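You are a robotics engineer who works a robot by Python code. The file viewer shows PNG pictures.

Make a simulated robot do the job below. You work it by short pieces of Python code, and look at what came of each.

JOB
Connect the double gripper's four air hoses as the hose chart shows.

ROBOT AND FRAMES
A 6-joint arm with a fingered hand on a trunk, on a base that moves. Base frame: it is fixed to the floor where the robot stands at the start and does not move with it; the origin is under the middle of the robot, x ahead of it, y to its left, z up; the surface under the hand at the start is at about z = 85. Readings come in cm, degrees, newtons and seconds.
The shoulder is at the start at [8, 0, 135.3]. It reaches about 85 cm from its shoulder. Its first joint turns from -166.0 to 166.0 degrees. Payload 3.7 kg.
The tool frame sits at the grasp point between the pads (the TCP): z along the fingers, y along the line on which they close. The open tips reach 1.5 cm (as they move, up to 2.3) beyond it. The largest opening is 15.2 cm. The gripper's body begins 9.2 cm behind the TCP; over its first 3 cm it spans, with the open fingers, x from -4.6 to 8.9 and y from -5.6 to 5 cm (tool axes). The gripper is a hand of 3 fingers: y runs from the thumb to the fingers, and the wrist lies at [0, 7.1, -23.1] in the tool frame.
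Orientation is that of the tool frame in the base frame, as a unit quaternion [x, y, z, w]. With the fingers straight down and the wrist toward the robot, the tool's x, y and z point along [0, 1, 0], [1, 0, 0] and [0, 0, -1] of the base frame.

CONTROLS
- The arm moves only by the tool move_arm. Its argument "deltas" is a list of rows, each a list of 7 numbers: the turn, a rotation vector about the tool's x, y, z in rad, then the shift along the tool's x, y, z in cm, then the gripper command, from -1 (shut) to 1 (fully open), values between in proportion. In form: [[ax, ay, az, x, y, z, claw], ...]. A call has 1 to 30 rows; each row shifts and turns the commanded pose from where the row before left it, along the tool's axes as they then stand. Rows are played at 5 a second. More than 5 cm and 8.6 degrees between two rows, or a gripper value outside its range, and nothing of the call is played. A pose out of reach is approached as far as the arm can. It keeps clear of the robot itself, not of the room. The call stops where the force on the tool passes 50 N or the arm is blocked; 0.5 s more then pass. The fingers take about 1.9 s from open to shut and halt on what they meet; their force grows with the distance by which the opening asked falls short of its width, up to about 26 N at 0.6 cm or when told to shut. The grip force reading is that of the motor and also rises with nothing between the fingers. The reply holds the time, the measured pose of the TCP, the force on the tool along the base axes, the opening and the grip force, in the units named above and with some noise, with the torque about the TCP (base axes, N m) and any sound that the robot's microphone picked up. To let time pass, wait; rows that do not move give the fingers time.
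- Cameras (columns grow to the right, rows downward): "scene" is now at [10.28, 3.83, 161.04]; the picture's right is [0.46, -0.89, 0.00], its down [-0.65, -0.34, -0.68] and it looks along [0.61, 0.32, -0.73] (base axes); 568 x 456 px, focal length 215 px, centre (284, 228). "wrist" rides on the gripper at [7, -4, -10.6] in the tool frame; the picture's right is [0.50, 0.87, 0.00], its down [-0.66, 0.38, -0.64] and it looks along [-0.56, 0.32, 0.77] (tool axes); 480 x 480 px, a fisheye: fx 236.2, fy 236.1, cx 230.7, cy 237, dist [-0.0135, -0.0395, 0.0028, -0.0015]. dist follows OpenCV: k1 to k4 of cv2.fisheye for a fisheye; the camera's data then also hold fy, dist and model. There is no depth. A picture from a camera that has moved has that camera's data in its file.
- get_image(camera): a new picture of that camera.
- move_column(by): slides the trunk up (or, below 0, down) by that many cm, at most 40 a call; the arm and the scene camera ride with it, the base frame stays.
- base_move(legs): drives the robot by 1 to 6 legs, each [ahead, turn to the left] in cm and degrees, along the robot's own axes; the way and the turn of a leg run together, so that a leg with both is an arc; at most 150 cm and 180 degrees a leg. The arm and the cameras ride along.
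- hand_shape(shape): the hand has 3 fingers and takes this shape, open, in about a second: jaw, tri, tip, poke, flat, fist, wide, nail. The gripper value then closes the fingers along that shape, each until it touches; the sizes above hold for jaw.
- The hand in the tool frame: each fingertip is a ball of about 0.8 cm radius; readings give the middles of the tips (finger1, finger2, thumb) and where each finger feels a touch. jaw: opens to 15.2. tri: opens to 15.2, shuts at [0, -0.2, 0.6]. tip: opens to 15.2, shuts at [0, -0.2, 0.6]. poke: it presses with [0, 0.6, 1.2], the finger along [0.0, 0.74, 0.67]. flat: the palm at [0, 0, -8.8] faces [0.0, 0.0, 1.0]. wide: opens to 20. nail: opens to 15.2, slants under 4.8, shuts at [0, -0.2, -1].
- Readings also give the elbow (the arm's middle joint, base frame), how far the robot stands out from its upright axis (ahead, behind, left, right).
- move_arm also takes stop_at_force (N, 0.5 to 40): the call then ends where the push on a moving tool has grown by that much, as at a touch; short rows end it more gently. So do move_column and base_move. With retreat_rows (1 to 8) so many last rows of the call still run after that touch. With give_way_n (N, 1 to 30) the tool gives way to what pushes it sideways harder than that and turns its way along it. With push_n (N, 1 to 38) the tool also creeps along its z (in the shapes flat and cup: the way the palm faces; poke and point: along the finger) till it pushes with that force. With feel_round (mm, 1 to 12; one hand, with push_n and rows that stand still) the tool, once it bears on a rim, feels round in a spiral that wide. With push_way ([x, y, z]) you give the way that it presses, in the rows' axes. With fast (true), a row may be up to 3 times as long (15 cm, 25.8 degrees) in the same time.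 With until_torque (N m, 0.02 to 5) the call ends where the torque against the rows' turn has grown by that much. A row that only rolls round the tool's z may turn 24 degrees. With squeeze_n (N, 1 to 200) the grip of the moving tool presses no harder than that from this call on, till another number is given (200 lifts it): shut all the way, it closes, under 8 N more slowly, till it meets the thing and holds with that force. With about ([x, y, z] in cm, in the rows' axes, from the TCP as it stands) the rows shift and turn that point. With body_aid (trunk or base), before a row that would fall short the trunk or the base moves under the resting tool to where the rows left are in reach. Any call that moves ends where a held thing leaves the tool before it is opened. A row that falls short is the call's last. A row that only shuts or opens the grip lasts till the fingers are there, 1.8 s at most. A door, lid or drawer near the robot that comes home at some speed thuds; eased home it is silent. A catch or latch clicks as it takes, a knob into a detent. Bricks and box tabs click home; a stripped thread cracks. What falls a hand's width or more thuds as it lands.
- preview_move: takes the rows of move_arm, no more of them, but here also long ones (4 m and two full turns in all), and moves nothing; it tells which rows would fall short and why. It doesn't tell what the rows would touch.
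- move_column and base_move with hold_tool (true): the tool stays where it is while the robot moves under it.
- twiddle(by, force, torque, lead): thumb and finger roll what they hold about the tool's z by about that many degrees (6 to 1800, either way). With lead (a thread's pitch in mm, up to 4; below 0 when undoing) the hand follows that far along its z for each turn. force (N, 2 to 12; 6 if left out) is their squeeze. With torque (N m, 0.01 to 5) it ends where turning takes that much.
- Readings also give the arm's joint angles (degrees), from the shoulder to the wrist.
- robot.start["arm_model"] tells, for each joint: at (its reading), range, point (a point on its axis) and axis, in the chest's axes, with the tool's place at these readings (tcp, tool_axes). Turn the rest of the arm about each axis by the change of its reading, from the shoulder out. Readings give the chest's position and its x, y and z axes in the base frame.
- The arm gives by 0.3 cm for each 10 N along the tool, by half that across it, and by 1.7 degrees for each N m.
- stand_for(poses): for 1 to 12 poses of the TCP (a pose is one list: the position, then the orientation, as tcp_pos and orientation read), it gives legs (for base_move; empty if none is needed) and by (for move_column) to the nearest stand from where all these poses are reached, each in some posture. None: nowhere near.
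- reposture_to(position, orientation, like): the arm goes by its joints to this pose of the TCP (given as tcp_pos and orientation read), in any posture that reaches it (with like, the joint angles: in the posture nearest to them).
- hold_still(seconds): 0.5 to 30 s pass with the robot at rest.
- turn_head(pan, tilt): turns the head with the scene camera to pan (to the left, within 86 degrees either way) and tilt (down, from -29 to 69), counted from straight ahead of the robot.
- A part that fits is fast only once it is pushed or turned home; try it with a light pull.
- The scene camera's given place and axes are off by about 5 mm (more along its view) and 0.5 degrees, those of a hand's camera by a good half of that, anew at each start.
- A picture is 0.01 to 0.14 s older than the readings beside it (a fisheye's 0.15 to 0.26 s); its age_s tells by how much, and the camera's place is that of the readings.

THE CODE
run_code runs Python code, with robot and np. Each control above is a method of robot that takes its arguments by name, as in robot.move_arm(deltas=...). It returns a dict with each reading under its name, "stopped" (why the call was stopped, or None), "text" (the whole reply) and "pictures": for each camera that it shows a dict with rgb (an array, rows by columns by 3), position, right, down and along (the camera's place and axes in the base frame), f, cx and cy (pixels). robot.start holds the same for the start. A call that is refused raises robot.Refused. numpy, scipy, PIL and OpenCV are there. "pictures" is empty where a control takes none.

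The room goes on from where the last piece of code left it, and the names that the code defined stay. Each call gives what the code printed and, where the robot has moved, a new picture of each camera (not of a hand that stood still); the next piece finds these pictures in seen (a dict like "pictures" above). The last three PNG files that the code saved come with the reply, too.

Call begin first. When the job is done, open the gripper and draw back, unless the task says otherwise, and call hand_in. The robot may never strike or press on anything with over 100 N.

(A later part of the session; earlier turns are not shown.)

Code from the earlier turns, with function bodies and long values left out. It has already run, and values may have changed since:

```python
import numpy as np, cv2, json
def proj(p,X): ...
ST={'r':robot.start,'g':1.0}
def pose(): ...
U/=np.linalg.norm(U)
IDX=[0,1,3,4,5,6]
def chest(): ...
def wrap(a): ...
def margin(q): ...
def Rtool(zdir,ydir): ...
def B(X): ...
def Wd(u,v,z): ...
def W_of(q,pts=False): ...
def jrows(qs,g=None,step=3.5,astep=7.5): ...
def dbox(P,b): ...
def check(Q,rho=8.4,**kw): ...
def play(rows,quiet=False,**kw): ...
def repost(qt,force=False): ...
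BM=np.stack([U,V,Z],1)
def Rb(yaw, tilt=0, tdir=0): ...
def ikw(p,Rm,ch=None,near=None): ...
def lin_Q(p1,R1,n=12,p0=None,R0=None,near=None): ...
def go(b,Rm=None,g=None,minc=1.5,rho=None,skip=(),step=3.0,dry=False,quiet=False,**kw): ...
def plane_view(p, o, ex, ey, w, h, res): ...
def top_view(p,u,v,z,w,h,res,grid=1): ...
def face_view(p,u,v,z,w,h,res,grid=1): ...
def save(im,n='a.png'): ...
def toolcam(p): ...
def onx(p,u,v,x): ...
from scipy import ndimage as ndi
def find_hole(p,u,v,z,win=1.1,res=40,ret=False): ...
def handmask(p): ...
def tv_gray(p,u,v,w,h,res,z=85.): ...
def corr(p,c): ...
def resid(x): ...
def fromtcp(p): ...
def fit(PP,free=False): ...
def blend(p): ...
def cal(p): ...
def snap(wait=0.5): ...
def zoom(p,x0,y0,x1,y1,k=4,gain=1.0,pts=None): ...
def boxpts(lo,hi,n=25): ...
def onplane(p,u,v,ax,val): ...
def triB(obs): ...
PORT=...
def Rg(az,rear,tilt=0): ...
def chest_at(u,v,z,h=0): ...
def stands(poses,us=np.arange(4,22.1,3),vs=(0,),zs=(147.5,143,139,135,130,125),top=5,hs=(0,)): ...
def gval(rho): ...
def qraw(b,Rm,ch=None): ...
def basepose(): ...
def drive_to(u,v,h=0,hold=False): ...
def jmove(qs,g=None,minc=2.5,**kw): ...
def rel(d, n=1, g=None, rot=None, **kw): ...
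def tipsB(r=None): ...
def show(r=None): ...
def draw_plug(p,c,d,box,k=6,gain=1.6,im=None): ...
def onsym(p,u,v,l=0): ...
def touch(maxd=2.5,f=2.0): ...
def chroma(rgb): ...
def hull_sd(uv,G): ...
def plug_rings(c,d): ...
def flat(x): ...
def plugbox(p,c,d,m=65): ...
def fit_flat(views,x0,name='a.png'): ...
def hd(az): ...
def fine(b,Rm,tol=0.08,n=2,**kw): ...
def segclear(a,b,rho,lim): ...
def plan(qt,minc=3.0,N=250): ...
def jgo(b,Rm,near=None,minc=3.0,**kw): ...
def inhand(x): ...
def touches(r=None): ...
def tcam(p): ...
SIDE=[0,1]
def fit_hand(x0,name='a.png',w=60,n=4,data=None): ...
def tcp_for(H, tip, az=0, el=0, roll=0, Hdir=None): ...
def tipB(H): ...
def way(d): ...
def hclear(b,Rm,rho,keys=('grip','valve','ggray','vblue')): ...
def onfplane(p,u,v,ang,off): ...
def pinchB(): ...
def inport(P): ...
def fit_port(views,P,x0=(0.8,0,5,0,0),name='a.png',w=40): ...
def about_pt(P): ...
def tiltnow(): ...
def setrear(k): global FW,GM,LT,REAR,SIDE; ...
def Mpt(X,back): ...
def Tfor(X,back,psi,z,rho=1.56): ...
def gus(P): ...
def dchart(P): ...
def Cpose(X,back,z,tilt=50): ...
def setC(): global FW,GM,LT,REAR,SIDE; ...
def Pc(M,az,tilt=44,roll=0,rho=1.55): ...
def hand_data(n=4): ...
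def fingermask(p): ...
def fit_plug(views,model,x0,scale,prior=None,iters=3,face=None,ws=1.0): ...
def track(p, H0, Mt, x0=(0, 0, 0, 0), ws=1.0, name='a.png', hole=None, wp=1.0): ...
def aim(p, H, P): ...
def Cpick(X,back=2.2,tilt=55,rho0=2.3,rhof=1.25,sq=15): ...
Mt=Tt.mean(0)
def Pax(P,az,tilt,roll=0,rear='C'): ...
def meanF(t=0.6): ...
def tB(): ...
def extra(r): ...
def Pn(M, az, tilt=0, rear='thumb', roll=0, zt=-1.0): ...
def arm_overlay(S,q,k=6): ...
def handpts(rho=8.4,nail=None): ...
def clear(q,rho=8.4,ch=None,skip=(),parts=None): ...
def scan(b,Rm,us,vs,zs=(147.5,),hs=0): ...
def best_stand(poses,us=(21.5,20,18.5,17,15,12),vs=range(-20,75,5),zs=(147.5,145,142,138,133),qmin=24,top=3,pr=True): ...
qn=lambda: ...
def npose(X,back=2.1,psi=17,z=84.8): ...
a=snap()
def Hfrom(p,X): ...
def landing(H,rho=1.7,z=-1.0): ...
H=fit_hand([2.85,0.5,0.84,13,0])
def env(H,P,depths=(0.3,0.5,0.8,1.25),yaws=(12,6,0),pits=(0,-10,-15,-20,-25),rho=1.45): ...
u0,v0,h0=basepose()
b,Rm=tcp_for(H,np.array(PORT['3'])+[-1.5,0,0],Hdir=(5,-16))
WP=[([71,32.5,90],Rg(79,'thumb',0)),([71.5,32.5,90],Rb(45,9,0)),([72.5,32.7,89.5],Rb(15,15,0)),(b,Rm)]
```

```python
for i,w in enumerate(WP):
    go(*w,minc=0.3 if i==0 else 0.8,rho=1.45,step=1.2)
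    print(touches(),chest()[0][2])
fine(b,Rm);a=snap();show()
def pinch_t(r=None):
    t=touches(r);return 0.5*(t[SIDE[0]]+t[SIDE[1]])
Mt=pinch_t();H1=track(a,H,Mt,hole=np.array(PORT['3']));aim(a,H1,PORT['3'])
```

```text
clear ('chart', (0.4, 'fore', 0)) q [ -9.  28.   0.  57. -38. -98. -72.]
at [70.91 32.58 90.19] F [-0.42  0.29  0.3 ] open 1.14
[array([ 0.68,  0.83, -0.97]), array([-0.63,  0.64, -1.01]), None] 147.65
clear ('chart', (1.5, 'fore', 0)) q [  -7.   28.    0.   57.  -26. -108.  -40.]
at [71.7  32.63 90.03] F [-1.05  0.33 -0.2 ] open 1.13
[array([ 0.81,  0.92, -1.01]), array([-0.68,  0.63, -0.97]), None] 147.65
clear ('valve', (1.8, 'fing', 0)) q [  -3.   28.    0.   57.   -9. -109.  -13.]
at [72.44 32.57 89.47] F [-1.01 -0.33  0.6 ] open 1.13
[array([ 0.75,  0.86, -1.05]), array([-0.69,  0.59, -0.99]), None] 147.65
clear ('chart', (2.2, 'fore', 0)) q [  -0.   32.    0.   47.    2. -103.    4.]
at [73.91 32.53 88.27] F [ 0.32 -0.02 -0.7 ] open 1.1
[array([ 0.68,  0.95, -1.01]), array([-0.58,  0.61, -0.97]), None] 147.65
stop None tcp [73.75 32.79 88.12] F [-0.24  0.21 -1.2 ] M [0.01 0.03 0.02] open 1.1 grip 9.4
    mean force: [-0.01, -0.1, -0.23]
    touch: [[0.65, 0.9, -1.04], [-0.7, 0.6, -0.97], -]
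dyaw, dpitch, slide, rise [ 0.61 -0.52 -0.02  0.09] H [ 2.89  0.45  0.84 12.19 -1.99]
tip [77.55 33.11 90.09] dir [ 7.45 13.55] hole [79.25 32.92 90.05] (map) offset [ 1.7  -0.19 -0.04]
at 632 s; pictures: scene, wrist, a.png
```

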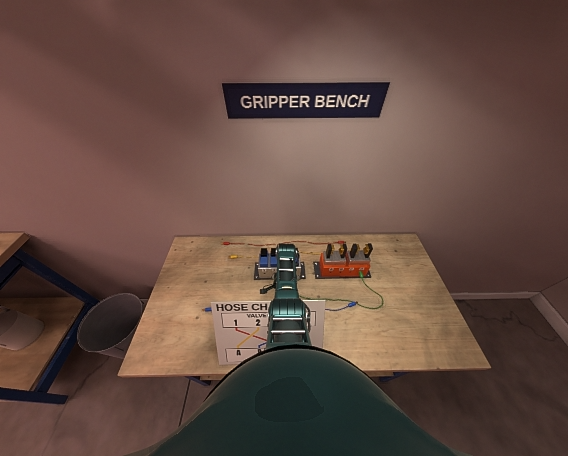

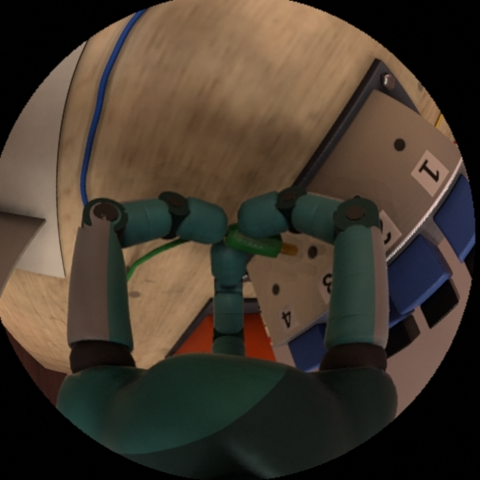

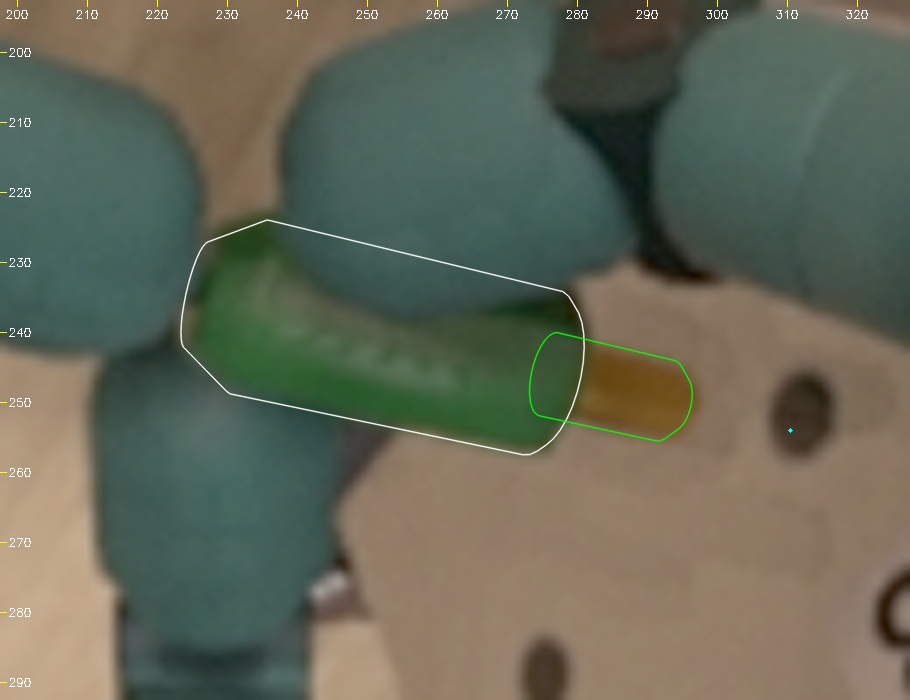

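```python
def hole_px(p,P,rad=11):
    uv=proj(p,BM@np.array(P,float))[0];x0,y0=np.round(uv).astype(int)
    g=cv2.GaussianBlur(p['rgb'][...,0].astype(np.float32),(0,0),0.7);w=g[y0-rad:y0+rad+1,x0-rad:x0+rad+1]
    C=chroma(p['rgb'])[y0-rad:y0+rad+1,x0-rad:x0+rad+1]
    bg=np.percentile(w,70);c=w[rad-4:rad+5,rad-4:rad+5];mn=c.min()
    if mn>0.65*bg: return None
    m=w<(bg+mn)/2;lab,k=ndi.label(m);iy,ix=np.unravel_index(c.argmin(),c.shape);m=lab==lab[iy+rad-4,ix+rad-4]
    if m[0].any() or m[-1].any() or m[:,0].any() or m[:,-1].any(): return None
    cy,cx=ndi.center_of_mass(m);return np.array([x0-rad+cx,y0-rad+cy]),m.sum()
def aim2(p,H,P,ref=None):
    t=tcam(p);Ct=np.stack([t['right'],t['down'],t['along']],1);Cw=np.stack([p['right'],p['down'],p['along']],1);Rw=Cw@Ct.T
    c,d=inhand(H);tip=B(p['position']+Rw@(c+1.25*d-t['position']));dB=B(Rw@d)
    h=hole_px(p,P);hp=np.array(P) if h is None else onplane(p,*h[0],0,P[0])
    print('tip',tip,'dir',np.degrees(dB[1:]),'hole',hp,h,'offset',hp-tip);return hp-tip
off=aim2(a,H1,PORT['3'])
rel(off-[0.7,0,0],4);a=snap();H1=track(a,H,Mt,hole=np.array(PORT['3']));off=aim2(a,H1,PORT['3']);show()
```

```text
tip [77.55 33.11 90.09] dir [ 7.45 13.55] hole [79.25 33.15 90.02] (array([312.44, 251.43]), np.int64(96)) offset [ 1.7   0.03 -0.07]
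dyaw, dpitch, slide, rise [ 0.13 -0.84 -0.01  0.08] H [ 2.91  0.44  0.81 11.71 -2.31]
tip [78.39 33.01 90.09] dir [ 6.94 13.26] hole [79.25 32.99 90.02] (array([303.1 , 250.74]), np.int64(106)) offset [ 0.86 -0.02 -0.07]
stop None tcp [74.61 32.64 88.19] F [ 0.66 -0.49 -0.8 ] M [ 0.01 -0.01 -0.02] open 1.1 grip 9.7
    mean force: [0.08, 0.15, -0.23]
    touch: [[0.69, 0.88, -1.08], [-0.69, 0.56, -1.04], -]
at 633 s; pictures: scene, wrist, a.png
```

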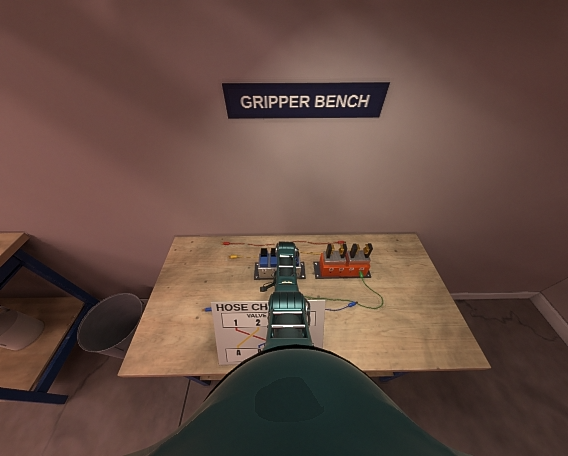

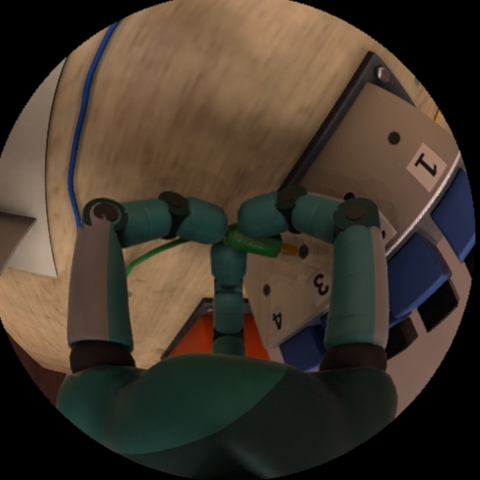

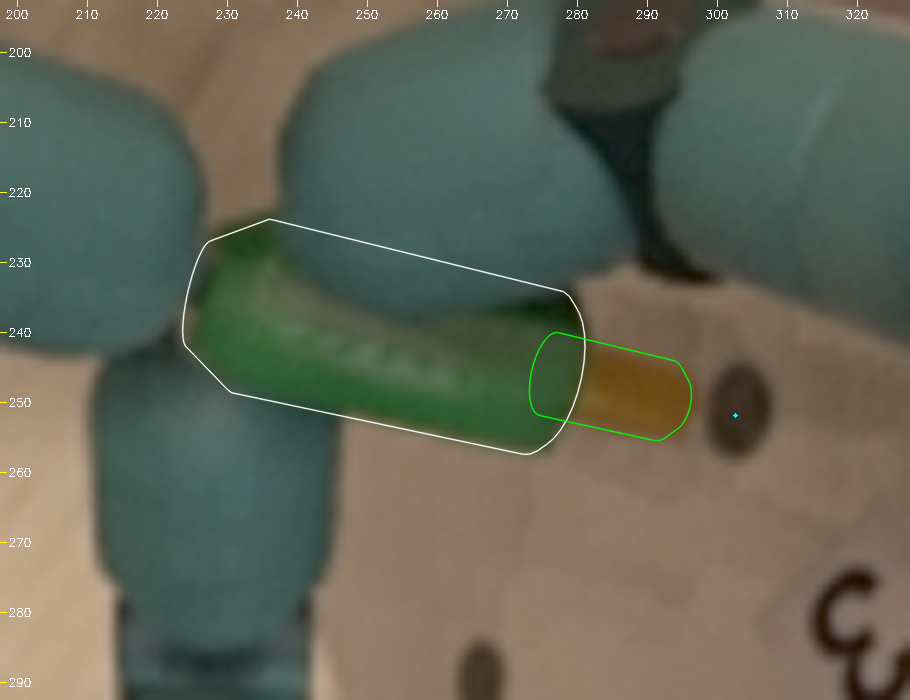

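```python
def feed(n,step=0.15,fmax=5.5,dirn=(1,0.04,0.08),quiet=False):
    tot=0
    for i in range(n):
        r=rel(np.array(dirn,float)*step,1);e=extra(r);F=meanF(0.5);e+=extra(ST['r']);tot+=step
        print('%.2f'%tot,'F',np.round(F,1),'M',np.round(B(np.array(ST['r']['moment'])),2),'u %.2f'%B(pose()[0])[0],[None if t is None else np.round(t,1).tolist() for t in touches()],e)
        if any('snap' in x or 'left the tool' in x for x in e): return 'snap' if any('snap' in x for x in e) else 'lost'
        if -F[0]>fmax or np.hypot(F[1],F[2])>4: return 'force'
rel(off-[0.3,0,0],3);print(meanF(0.5))
print(feed(7))
a=snap();H2=track(a,H,Mt,hole=np.array(PORT['3']));aim2(a,H2,PORT['3'])
```

```text
[ 0.09 -0.   -0.15]
0.15 F [ 0.2 -0.4 -0.4] M [ 0.01  0.02 -0.02] u 75.48 [[0.6, 0.8, -1.0], [-0.7, 0.7, -1.0], None] []
0.30 F [ 0.  -0.  -0.6] M [0.   0.   0.02] u 75.47 [[0.6, 1.0, -1.0], [-0.7, 0.6, -1.1], None] []
0.45 F [ 0.2 -0.2 -0.1] M [-0.01  0.03 -0.02] u 75.58 [[0.7, 0.9, -1.0], [-0.7, 0.6, -1.0], None] []
0.60 F [-2.2 -1.2 -1. ] M [ 0.01 -0.   -0.05] u 75.70 [[0.7, 0.7, -1.0], [-0.8, 0.5, -1.0], None] []
0.75 F [-3.9 -0.6 -1.1] M [ 0.02 -0.03 -0.02] u 75.81 [[0.7, 0.8, -0.9], [-0.8, 0.7, -1.0], None] []
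0.90 F [-4.9 -1.3 -1.4] M [ 0.02  0.   -0.03] u 75.84 [[0.7, 0.8, -1.0], [-0.7, 0.6, -1.0], None] []
1.05 F [-7.9 -1.4 -1.2] M [-0.   -0.11  0.03] u 75.90 [[0.7, 0.8, -1.0], [-0.7, 0.6, -1.0], None] []
force
dyaw, dpitch, slide, rise [-1.83  0.21 -0.09  0.11] H [ 2.85  0.35  0.89  9.75 -1.26]
tip [79.61 32.95 89.95] dir [ 4.95 14.14] hole [79.25 32.92 90.05] None offset [-0.36 -0.03  0.1 ]
at 642 s; pictures: scene, wrist, a.png
```

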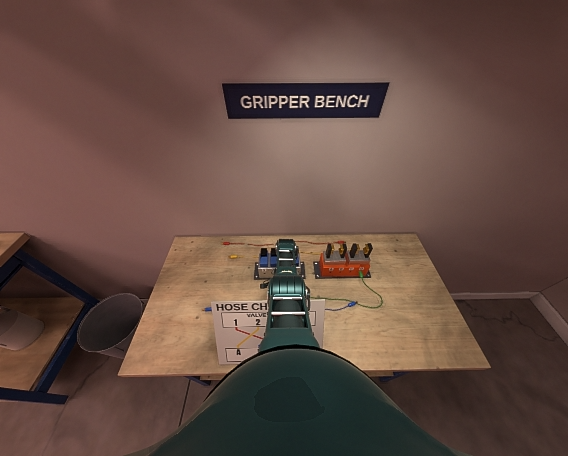

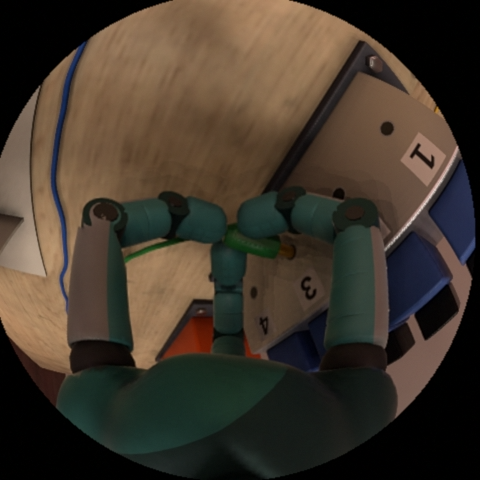

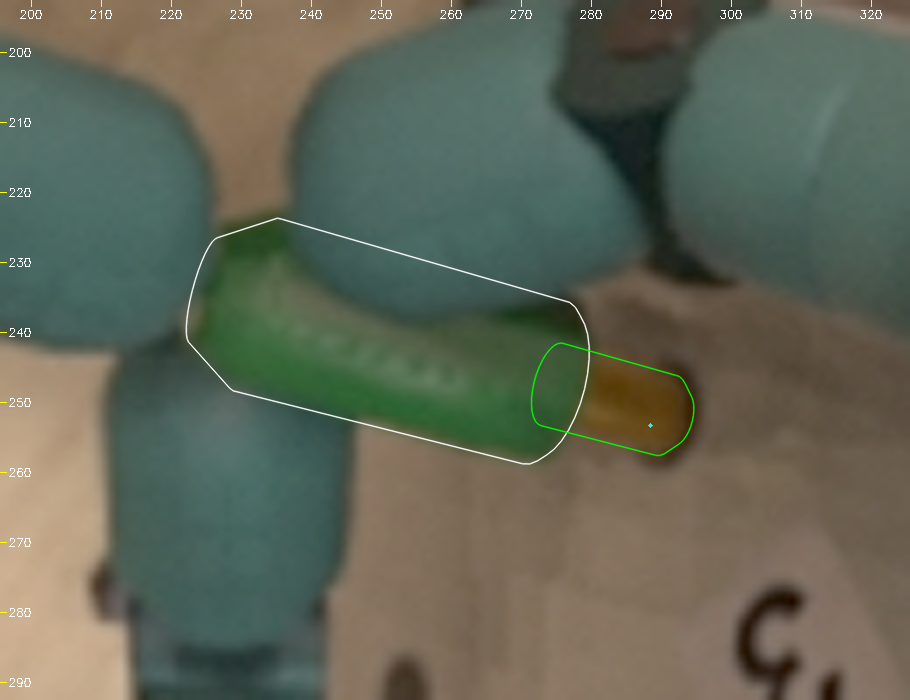

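```python
def st(tag=''):
    F=meanF(0.5);print(tag,'F',np.round(F,1),'tcp',np.round(B(pose()[0]),2),'g',ST['r']['grip_force'],[None if t is None else np.round(t,1).tolist() for t in touches()],np.round(ST['r']['fingertips'][2],2),extra(ST['r']));return F
rel([-0.08,-0.04,0],1);st()
rel([0,0,0],3,squeeze_n=6);st('sq6')
for i in range(4):
    r=rel([0.03,0,0.1],1);e=extra(r);F=st(str(i)+str(e))
a=snap();H2=track(a,H,Mt,hole=np.array(PORT['3']));aim2(a,H2,PORT['3'])
```

```text
F [-7.7 -1.7 -1.2] tcp [75.91 32.75 87.95] g 10.2 [[0.7, 0.8, -1.1], [-0.8, 0.6, -1.0], None] [ 0.04 -1.16 -1.2 ] []
sq6 F [-5.7 -0.4 -0.1] tcp [75.91 32.68 88.11] g 0.0 [[0.6, 0.8, -0.9], [-0.8, 0.7, -0.8], None] [ 0.   -1.3  -0.92] []
0[] F [-6.  -0.1 -2.2] tcp [75.9  32.68 88.16] g 0.0 [[0.7, 0.8, -0.8], [-0.8, 0.6, -0.9], None] [-0.03 -1.29 -1.05] []
1[] F [-6.6 -0.  -2.8] tcp [75.93 32.71 88.24] g 0.1 [[0.6, 0.8, -0.9], [-0.7, 0.6, -1.0], None] [ 0.01 -1.16 -1.12] []
2[] F [-6.6  0.7 -2.6] tcp [75.94 32.72 88.23] g 0.1 [[0.7, 0.8, -0.9], [-0.7, 0.6, -0.9], None] [ 0.01 -1.16 -1.12] []
3[] F [-6.1  0.1 -2.6] tcp [76.01 32.69 88.3 ] g 0.0 [[0.7, 0.8, -0.8], [-0.7, 0.6, -1.1], None] [ 0.01 -1.16 -1.12] []
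dyaw, dpitch, slide, rise [-3.92 -4.75 -0.22 -0.01] H [ 2.71  0.26  0.61  7.66 -6.22]
tip [79.67 32.8  89.91] dir [2.89 9.49] hole [79.25 32.92 90.05] None offset [-0.42  0.12  0.14]
at 650 s; pictures: scene, wrist, a.png
```

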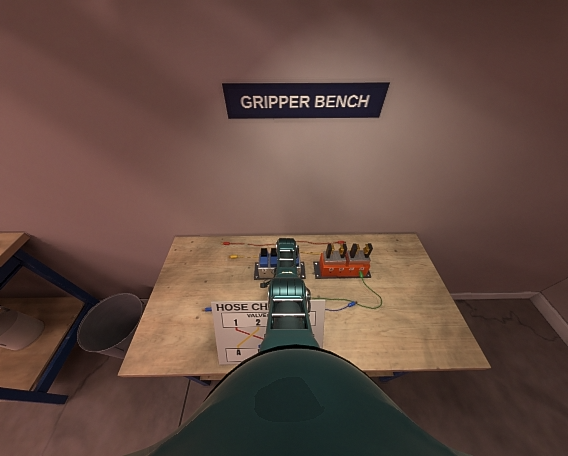

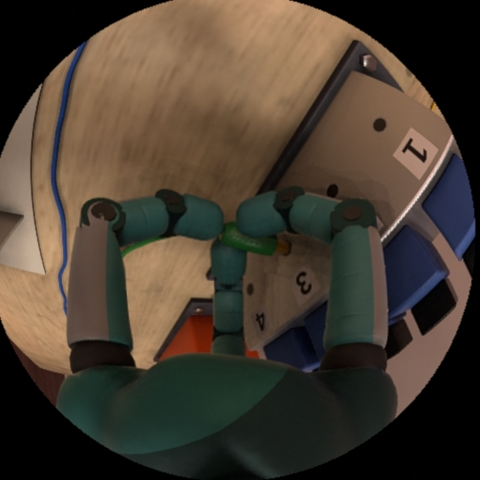

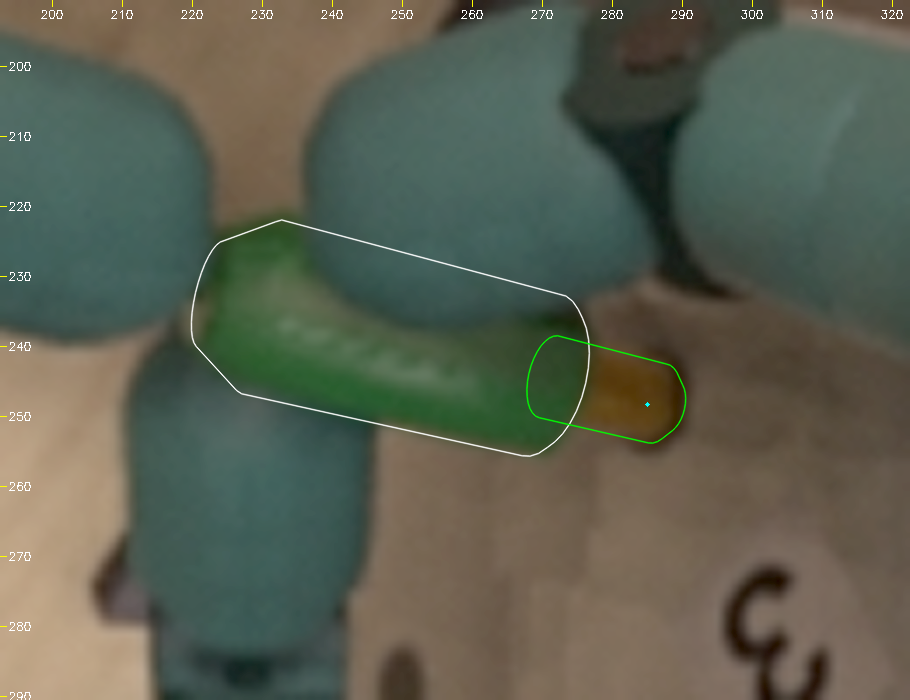

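```python
def wrench(n=6):
    Fs=[];Ms=[];Ps=[]
    for i in range(n):
        Fs.append(meanF(0.5));Ms.append(B(np.array(ST['r']['moment'])));Ps.append(B(pose()[0]))
    return np.mean(Fs,0),np.mean(Ms,0),np.mean(Ps,0)
F,M,Pm=wrench(8);rt=np.array(PORT['3'])+[0.2,0,0]-Pm
print(F,np.round(M,3),Pm,'if at tip',np.round(np.cross(rt,F)/100,3));print(hclear(Pm,pose()[1].as_matrix(),1.5));print(ST['r']['text'])
save(zoom(a,250,150,400,290,6,1.8))
```

```text
[-5.34  0.52 -2.5 ] [-0.04  0.    0.03] [76.03 32.7  88.31] if at tip [-0.01 -0.01  0.03]
(0.07, 'valve', 6)
clock: 653.9
tcp_pos: [57.4, 59.64, 88.31]
orientation: [0.582, 0.801, 0.114, 0.077]
force: [-5.1, -1.1, -3.2]
mean force: [-4.74, -1.52, -2.16]
moment: [-0.03, -0.03, 0.04]
opening: 0.82
grip_force: 0.0
shape: nail
fingertips: [[1.23, 0.72, -1.0], [-1.22, 0.65, -0.97], [-0.02, -1.19, -1.03]]
touch: [[0.66, 0.84, -0.9], [-0.74, 0.62, -0.99], -]
joint angles: [-0.2, 40.7, 0.0, 30.7, 2.0, -95.6, 3.6]
elbow: [36.05, 50.92, 124.55]
trunk travel left (down, up): [-83.7, 0.3]
robot x, y, heading: [5.19, 38.45, 21.7]
stands out: [61.3, 26.8, 30.4, 30.4]
chest position: [5.41, 38.38, 147.81]
chest axes: [[0.9283, 0.3717, 0.0006], [-0.3717, 0.9283, -0.0001], [-0.0006, -0.0001, 1.0]]
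head pan, tilt: [-0.1, 48.0]
at 654 s; pictures: scene, wrist, a.png
```

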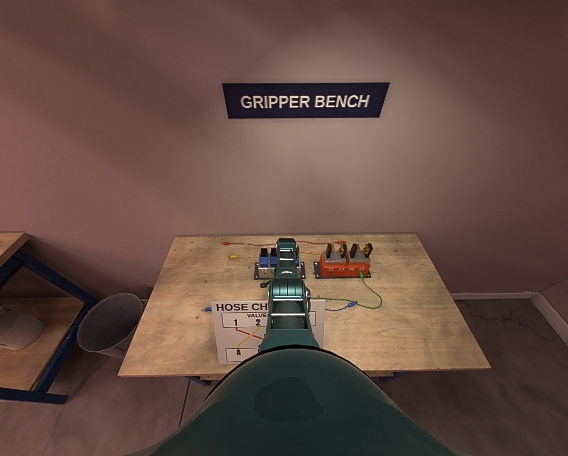

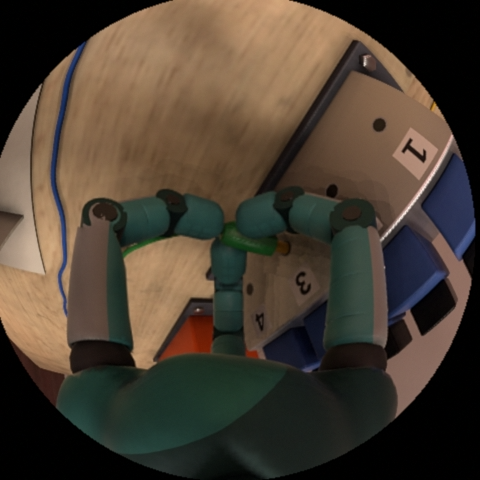

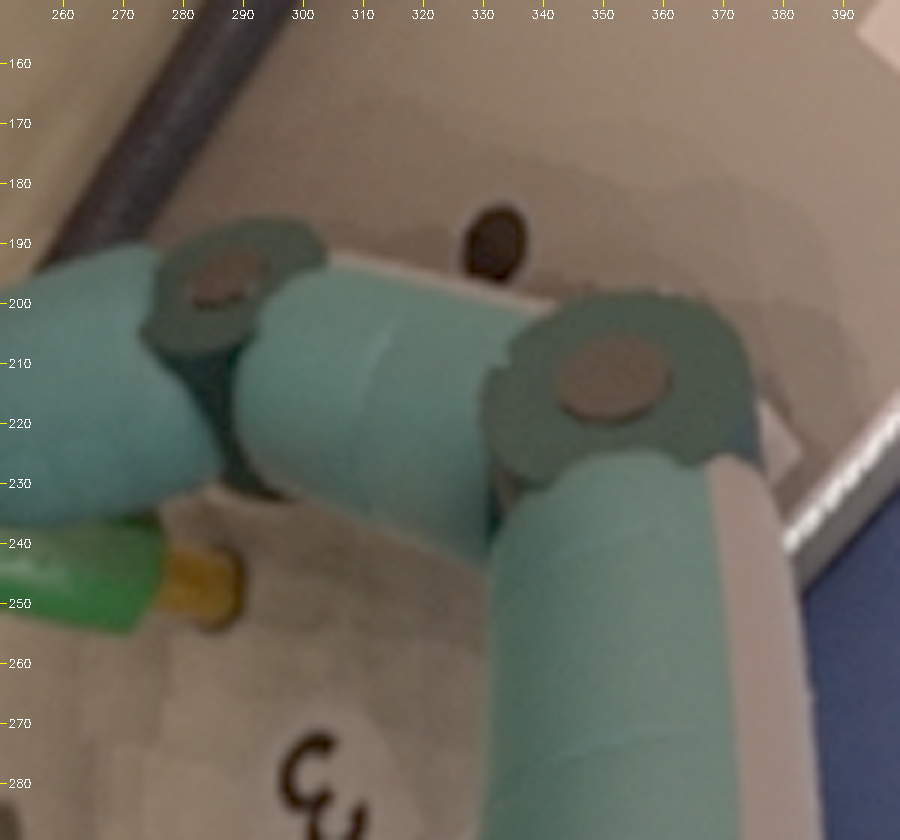

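```python
rel([0.03,0,-0.2],1);st()
rel([-0.14,0,-0.03],1);st()
rel([-0.1,0,0],1,g=gval(1.95));rel([-0.15,0,0],2);st();print(ST['r']['fingertips'])
a=snap();x=fit_port([a],np.array(PORT['3']),(0.8,3,10,0,0))
```

```text
F [-4.9  1.6 -1.3] tcp [76.04 32.79 88.35] g 0.1 [[0.8, 0.8, -1.0], [-0.8, 0.6, -1.0], None] [ 0.   -1.33 -1.  ] []
 F [-4.1  1.2 -0.8] tcp [76.02 32.78 88.15] g 0.0 [[0.8, 0.8, -1.0], [-0.7, 0.5, -1.0], None] [-0.04 -1.22 -1.02] []
 F [-1.2  1.  -0.4] tcp [75.95 32.78 88.33] g 0.1 [[0.8, 0.8, -1.1], [-0.7, 0.7, -1.2], None] [ 0.03 -2.02 -0.89] []
[[1.34, 0.85, -1.12], [-1.36, 0.8, -1.14], [0.03, -2.02, -0.89]]
gap, yaw, pitch, dv, dz [ 1.06  0.99  3.03  0.08 -0.05]
at 659 s; pictures: scene, wrist, a.png
```

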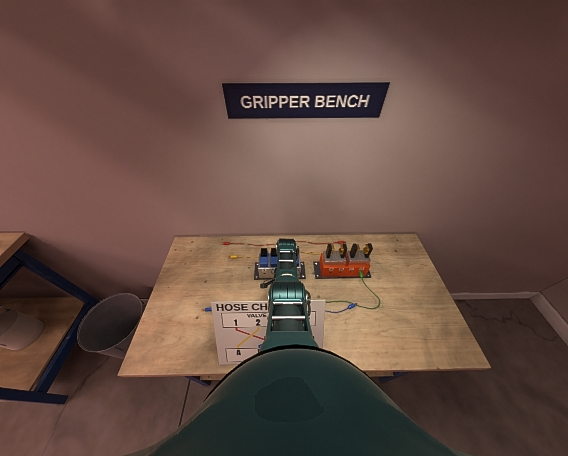

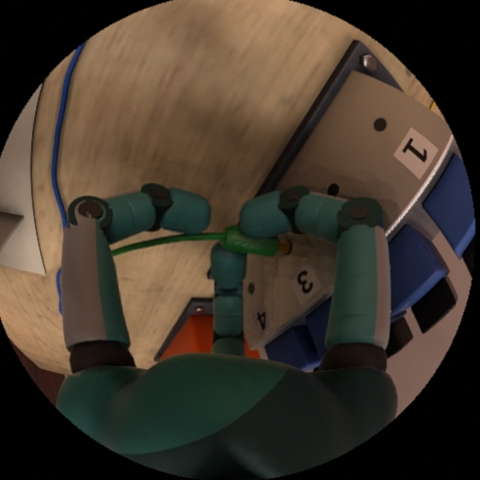

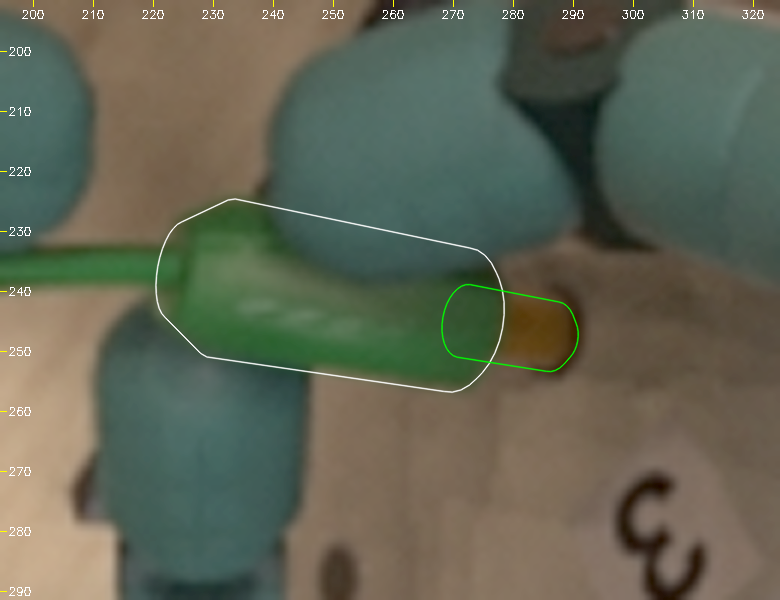

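```python
for i in range(3):
    st();print(ST['r']['fingertips'],ST['r']['opening'])
print(ST['g'],gval(1.95))
```

```text
F [-0.1 -0.1 -0.2] tcp [76.01 32.75 88.32] g 0.0 [None, None, None] [ 0.03 -1.87 -1.  ] []
[[1.67, 0.98, -1.01], [-1.62, 0.86, -1.01], [0.03, -1.87, -1.0]] 2.22
 F [ 0.5 -0.1  0.2] tcp [76.   32.74 88.31] g 0.1 [None, None, None] [ 0.03 -1.87 -1.  ] []
[[1.67, 0.98, -1.01], [-1.66, 1.0, -1.0], [0.03, -1.87, -1.0]] 2.23
 F [ 0.2  0.4 -0. ] tcp [75.99 32.75 88.31] g 0.1 [None, None, None] [ 0.03 -1.89 -1.04] []
[[1.67, 0.98, -1.01], [-1.66, 1.0, -1.0], [0.03, -1.89, -1.04]] 2.22
-0.6973684210526316 -0.6973684210526316
at 660 s; pictures: scene, wrist
```

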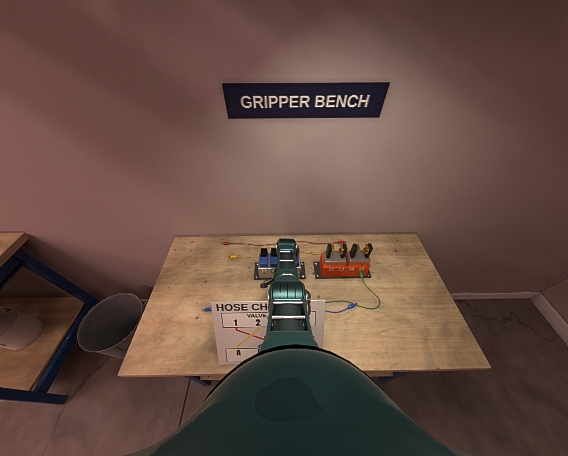

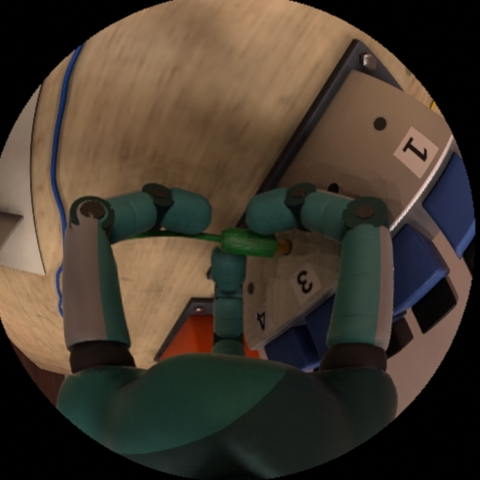

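```python
a=snap();P3=np.array(PORT['3']);x=fit_port([a],P3,(0.85,3,10,0,0))
print(hclear(B(pose()[0]),pose()[1].as_matrix(),1.93))
for nail in (True,False):
  ST['nail']=nail
  for tilt in (22,26,30):
    o=[]
    for psi in (0,6,12):
        b,Rm=Pn(P3-[2.3,0,0],-psi,tilt,zt=-1.0 if nail else 0.6);o.append(hclear(b,Rm,1.48))
    q=qraw(b,Rm);print(nail,tilt,o,np.round(q[IDX]),clear(q,2,parts=('fore','wrist'))[0])
del ST['nail']
```

```text
gap, yaw, pitch, dv, dz [ 1.07  3.08  2.51  0.07 -0.05]
(-0.01, 'valve', 6)
True 22 [(0.46, 'valve', 6), (-0.07, 'valve', 6), (-0.58, 'valve', 6)] [ -1.  33.  47.   4. -97.  12.] (3.1, 'chart', 'fore')
True 26 [(0.54, 'valve', 3), (0.2, 'valve', 3), (-0.32, 'valve', 6)] [ -2.  29.  53.   3. -96.  13.] (2.1, 'chart', 'fore')
True 30 [(0.6, 'valve', 3), (0.26, 'valve', 3), (-0.07, 'valve', 3)] [ -2.  26.  59.   2. -94.  13.] (1.3, 'chart', 'fore')
False 22 [(1.39, 'valve', 5), (1.01, 'valve', 5), (0.63, 'valve', 5)] [  -2.   30.   55.    4. -103.   13.] (3.2, 'chart', 'fore')
False 26 [(1.49, 'valve', 0), (1.28, 'valve', 5), (0.89, 'valve', 5)] [  -2.   27.   61.    3. -101.   13.] (2.3, 'chart', 'fore')
False 30 [(1.48, 'valve', 0), (1.35, 'valve', 0), (1.15, 'valve', 5)] [ -3.  23.  66.   2. -99.  14.] (1.7, 'chart', 'fore')
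at 661 s; pictures: scene, wrist, a.png
```

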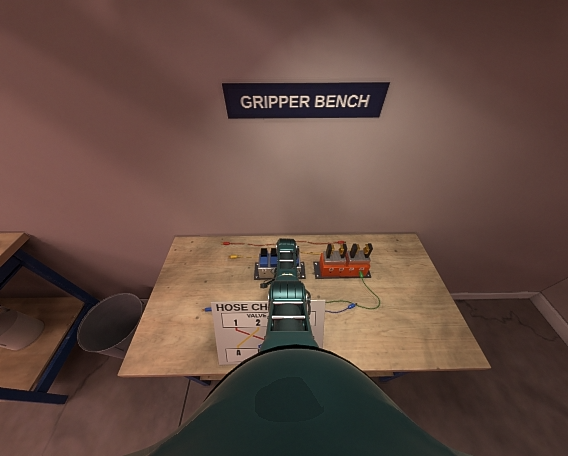

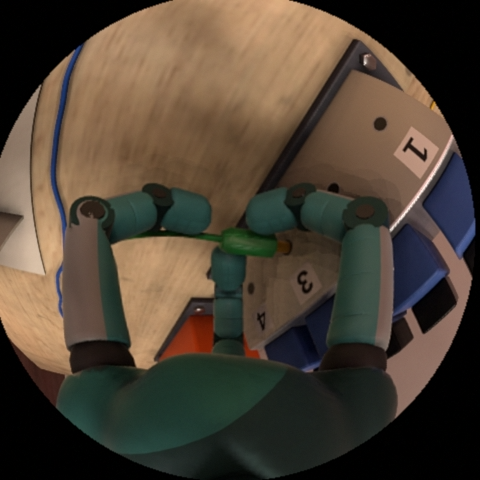

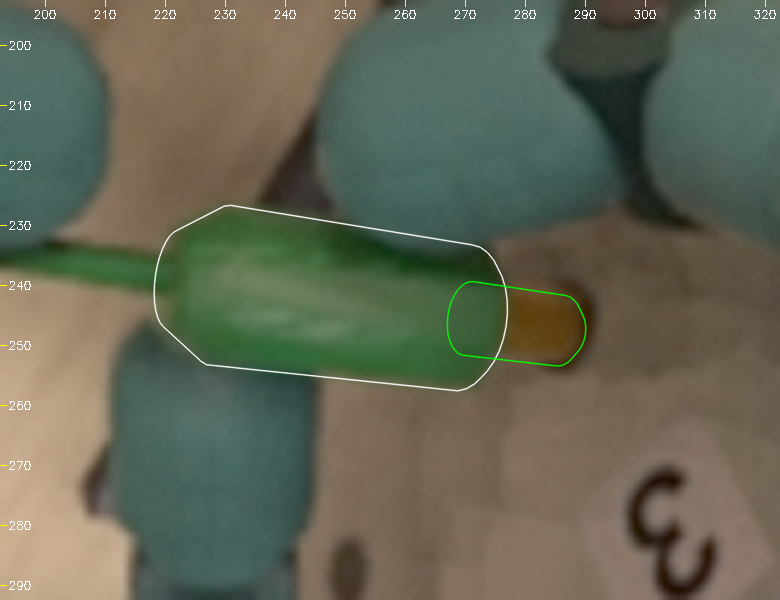

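```python
def Mport(P,x,back): 
    c,d=inport(np.array(P))(x);return B(c-back*d)
def inport_clip(P):
    return inport(P)
xa=np.array([0.95,6,8,0,0]);M=Mport(P3,xa,2.35);print(M)
rel([-0.35,0,0],2);rel([0,0,0],2,g=gval(2.2),squeeze_n=200);st()
V=[]
for tilt,az in ((22,-7),(28,-7)):
    b,Rm=Pn(M-[0.15,0,0],az,tilt);print(hclear(b,Rm,2.2))
    go(b,Rm,minc=-0.1,rho=2.2,step=0.4,stop_at_force=2.5);st();V.append(snap())
save(np.hstack([zoom(p,130,180,330,300,4,1.6) for p in V]))
```

```text
[76.   32.58 89.59]
 F [ 0.3 -0.   0.1] tcp [75.62 32.56 88.36] g 0.1 [None, None, None] [ 0.03 -2.19 -0.9 ] []
(0.72, 'valve', 6)
Traceback (most recent call last):
  File "code11", line 30, in go
    c=check(Q,rho,skip=skip);m=min(c.items(),key=lambda x:x[1][0])
  File "code7", line 38, in check
    for d,k,n in clear(q,rho,**kw):
                 ~~~~~^^^^^^^^^^^^
  File "code83", line 12, in clear
    Pb=B(cp+np.array(pts)@cR.T);rad=np.array(rad);out=[]
  File "code6", line 3, in B
    def B(X): X=np.array(X,float); return np.stack([X@U,X@V,X[...,2]],-1)
                                                        ~^~
ValueError: matmul: Input operand 1 has a mismatch in its core dimension 0, with gufunc signature (n?,k),(k,m?)->(n?,m?) (size 0 is different from 3)
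at 663 s; pictures: scene, wrist
```

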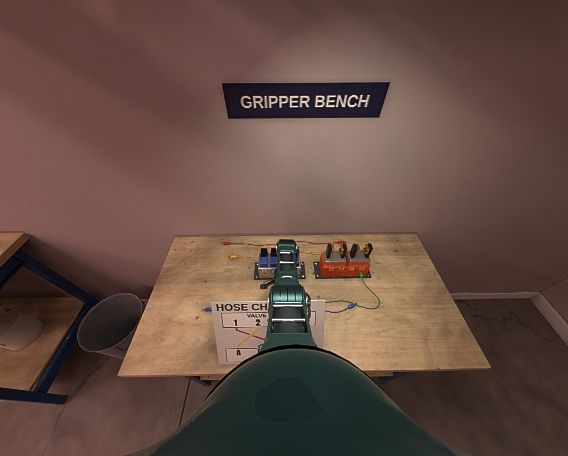

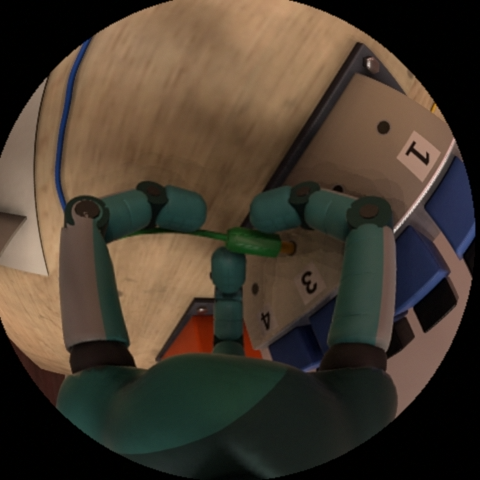

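```python
V=BM[:,1].copy();print(U,V,B(pose()[0]))
VW=[]
for tilt,az in ((22,-7),(28,-7)):
    b,Rm=Pn(M-[0.15,0,0],az,tilt);print(hclear(b,Rm,2.2))
    go(b,Rm,minc=-0.1,rho=2.2,step=0.4,stop_at_force=2.5);st();VW.append(snap())
save(np.hstack([zoom(p,130,180,330,300,4,1.6) for p in VW]))
```

```text
[0.92 0.39 0.  ] [-0.39  0.92  0.  ] [75.62 32.56 88.36]
(0.72, 'valve', 6)
clear ('valve', (0.3, 'fing', 0)) q [ -1.  30.   0.  51.   2. -99.   7.]
at [75.46 32.65 88.26] F [ 0.09 -0.04 -0.1 ] open 2.63
 F [-0.1  0.  -0.3] tcp [75.48 32.67 88.31] g 0.1 [None, None, None] [ 0.03 -2.19 -0.9 ] []
(0.88, 'valve', 3)
clear ('valve', (0.8, 'fing', 0)) q [ -1.  25.   0.  59.   1. -96.   7.]
at [75.59 32.65 88.36] F [-0.74  0.31  0.3 ] open 2.63
 F [-0.1  0.  -0.1] tcp [75.56 32.65 88.38] g 0.1 [None, None, None] [ 0.03 -2.19 -0.9 ] []
at 667 s; pictures: scene, wrist, a.png
```

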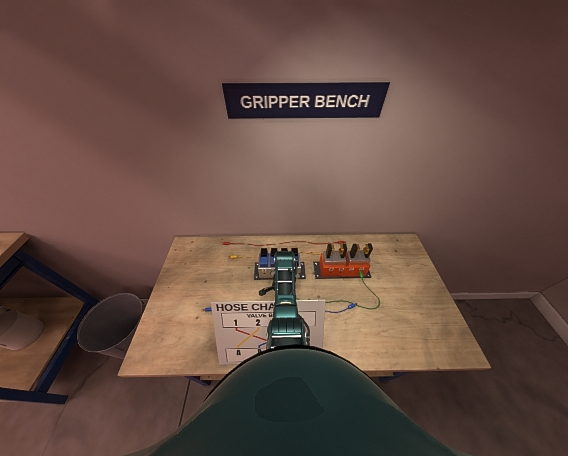

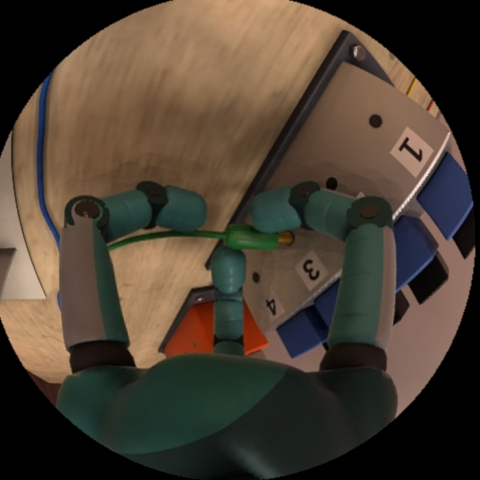

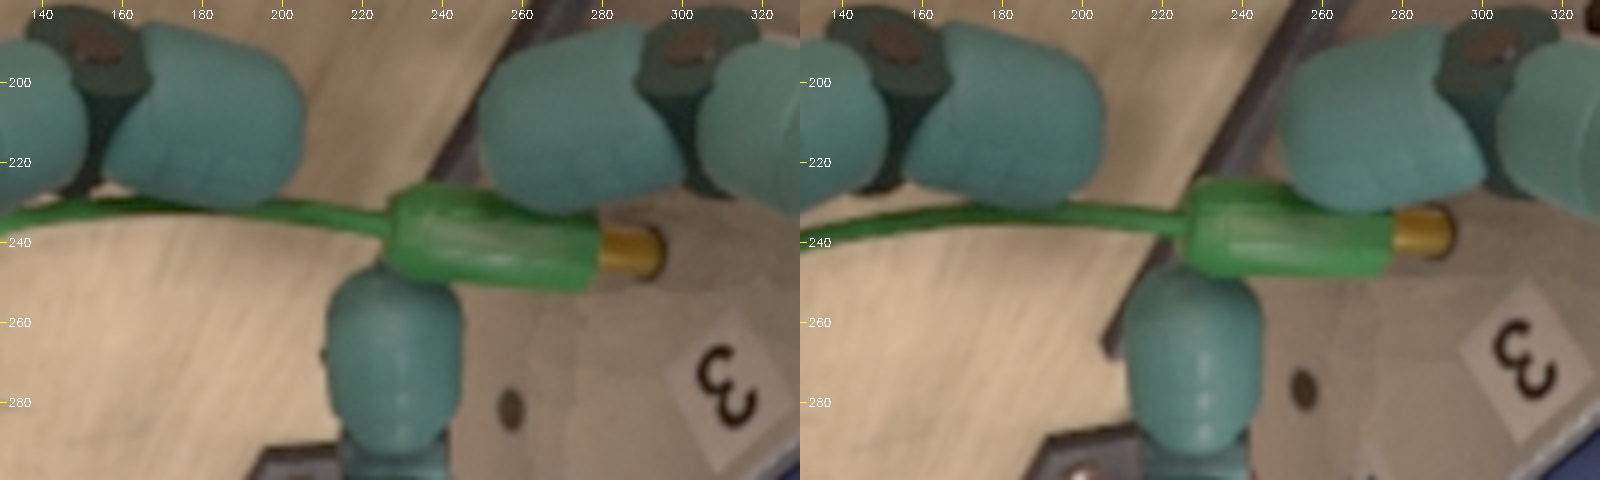

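```python
def plug_rings(c,d):
    d=np.array(d,float);d/=np.linalg.norm(d);e1=np.cross(d,[0.1,0.2,1]);e1/=np.linalg.norm(e1);e2=np.cross(d,e1)
    t=np.linspace(0,2*np.pi,32,endpoint=False);ring=np.cos(t)[:,None]*e1+np.sin(t)[:,None]*e2
    body=np.vstack([c+d*s+ring*r for s,r in((0,.62),(-.08,.69),(-2.6,.69),(-3.02,.42))])
    stem=np.vstack([c+d*s+ring*r for s,r in((0,.35),(1.12,.35),(1.25,.24))])
    if ST.get('clip') is not None:
        o=stem@U-ST['clip'];stem=stem-np.maximum(o,0)[:,None]*d/(d@U)
    return body,stem
def fit_port2(views,P,x0=(0.8,0,8,0,0),name='a.png',w=40,yawprior=None):
    P=np.array(P,float);m=inport(P);ST['clip']=P[0]+0.03
    try:
        pr=lambda x:np.concatenate([np.repeat(x[3:5]*3,w),[] if yawprior is None else np.repeat((x[1]-yawprior)*0.1,w)])
        x=fit_plug(views,m,x0,[.1,2,2,.1,.1],prior=pr,iters=4);print('gap, yaw, pitch, dv, dz',x)
        if name: save(np.hstack([draw_plug(p,*m(x),plugbox(p,*m(x),50),6) for p in views[:3]]),name)
    finally: ST['clip']=None
    return x
for p in [a]+VW: print(hole_px(p,PORT['4']) and np.round(onplane(p,*hole_px(p,PORT['4'])[0],0,79.25),2), hole_px(p,PORT['1']) and np.round(onplane(p,*hole_px(p,PORT['1'])[0],0,79.25),2))
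x=fit_port2([a]+VW,P3,(0.9,6,8,0,0));M=Mport(P3,x,2.35);print(M)
```

```text
[79.25 28.73 90.07] [79.25 41.84 90.05]
[79.25 28.55 89.96] [79.25 41.78 89.97]
[79.25 28.59 90.05] [79.25 41.8  90.06]
gap, yaw, pitch, dv, dz [ 1.05 12.75 14.7   0.06 -0.04]
[76.05 32.26 89.15]
at 667 s; pictures: a.png
```

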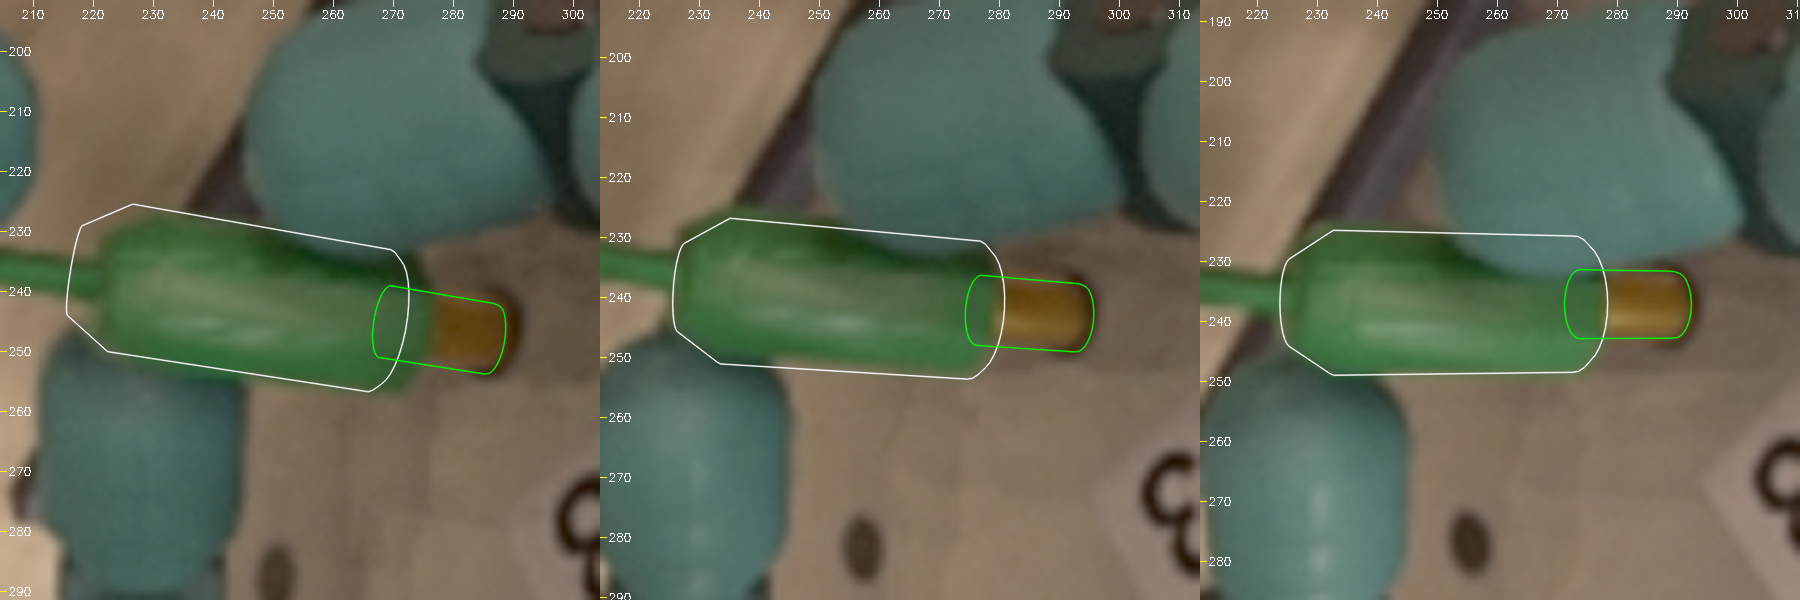

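```python
M=np.array([76.0,32.42,89.25]);b,Rm=Pn(M,-3,28)
go(b,Rm,minc=0.0,rho=2.2,step=0.3);st()
rel([0,0,0],4,g=gval(1.5),squeeze_n=4);st();print(ST['r']['fingertips']);st();print(ST['r']['fingertips'])
a=snap();x=fit_port2([a],P3,(1.0,8,12,0,0))
```

```text
clear ('chart', (0.9, 'fore', 10)) q [ -0.  25.   0.  58.   1. -95.   2.]
at [75.86 32.4  88.07] F [-0.01 -0.54  0.1 ] open 2.63
 F [-0.1  0.1 -0.1] tcp [75.87 32.4  88.06] g 0.0 [None, None, None] [ 0.03 -2.19 -0.9 ] []
 F [-0.3  0.2  0. ] tcp [75.86 32.4  88.06] g 0.0 [None, None, None] [-0.01 -1.42 -1.06] []
[[1.29, 0.66, -1.06], [-1.33, 0.81, -0.98], [-0.01, -1.42, -1.06]]
 F [ 0.2  0.1 -0.1] tcp [75.86 32.4  88.06] g 0.1 [None, None, None] [-0.01 -1.42 -1.06] []
[[1.29, 0.66, -1.06], [-1.33, 0.81, -0.98], [-0.01, -1.42, -1.06]]
gap, yaw, pitch, dv, dz [  0.1   23.66 -15.42   0.01   0.01]
at 671 s; pictures: scene, wrist, a.png
```

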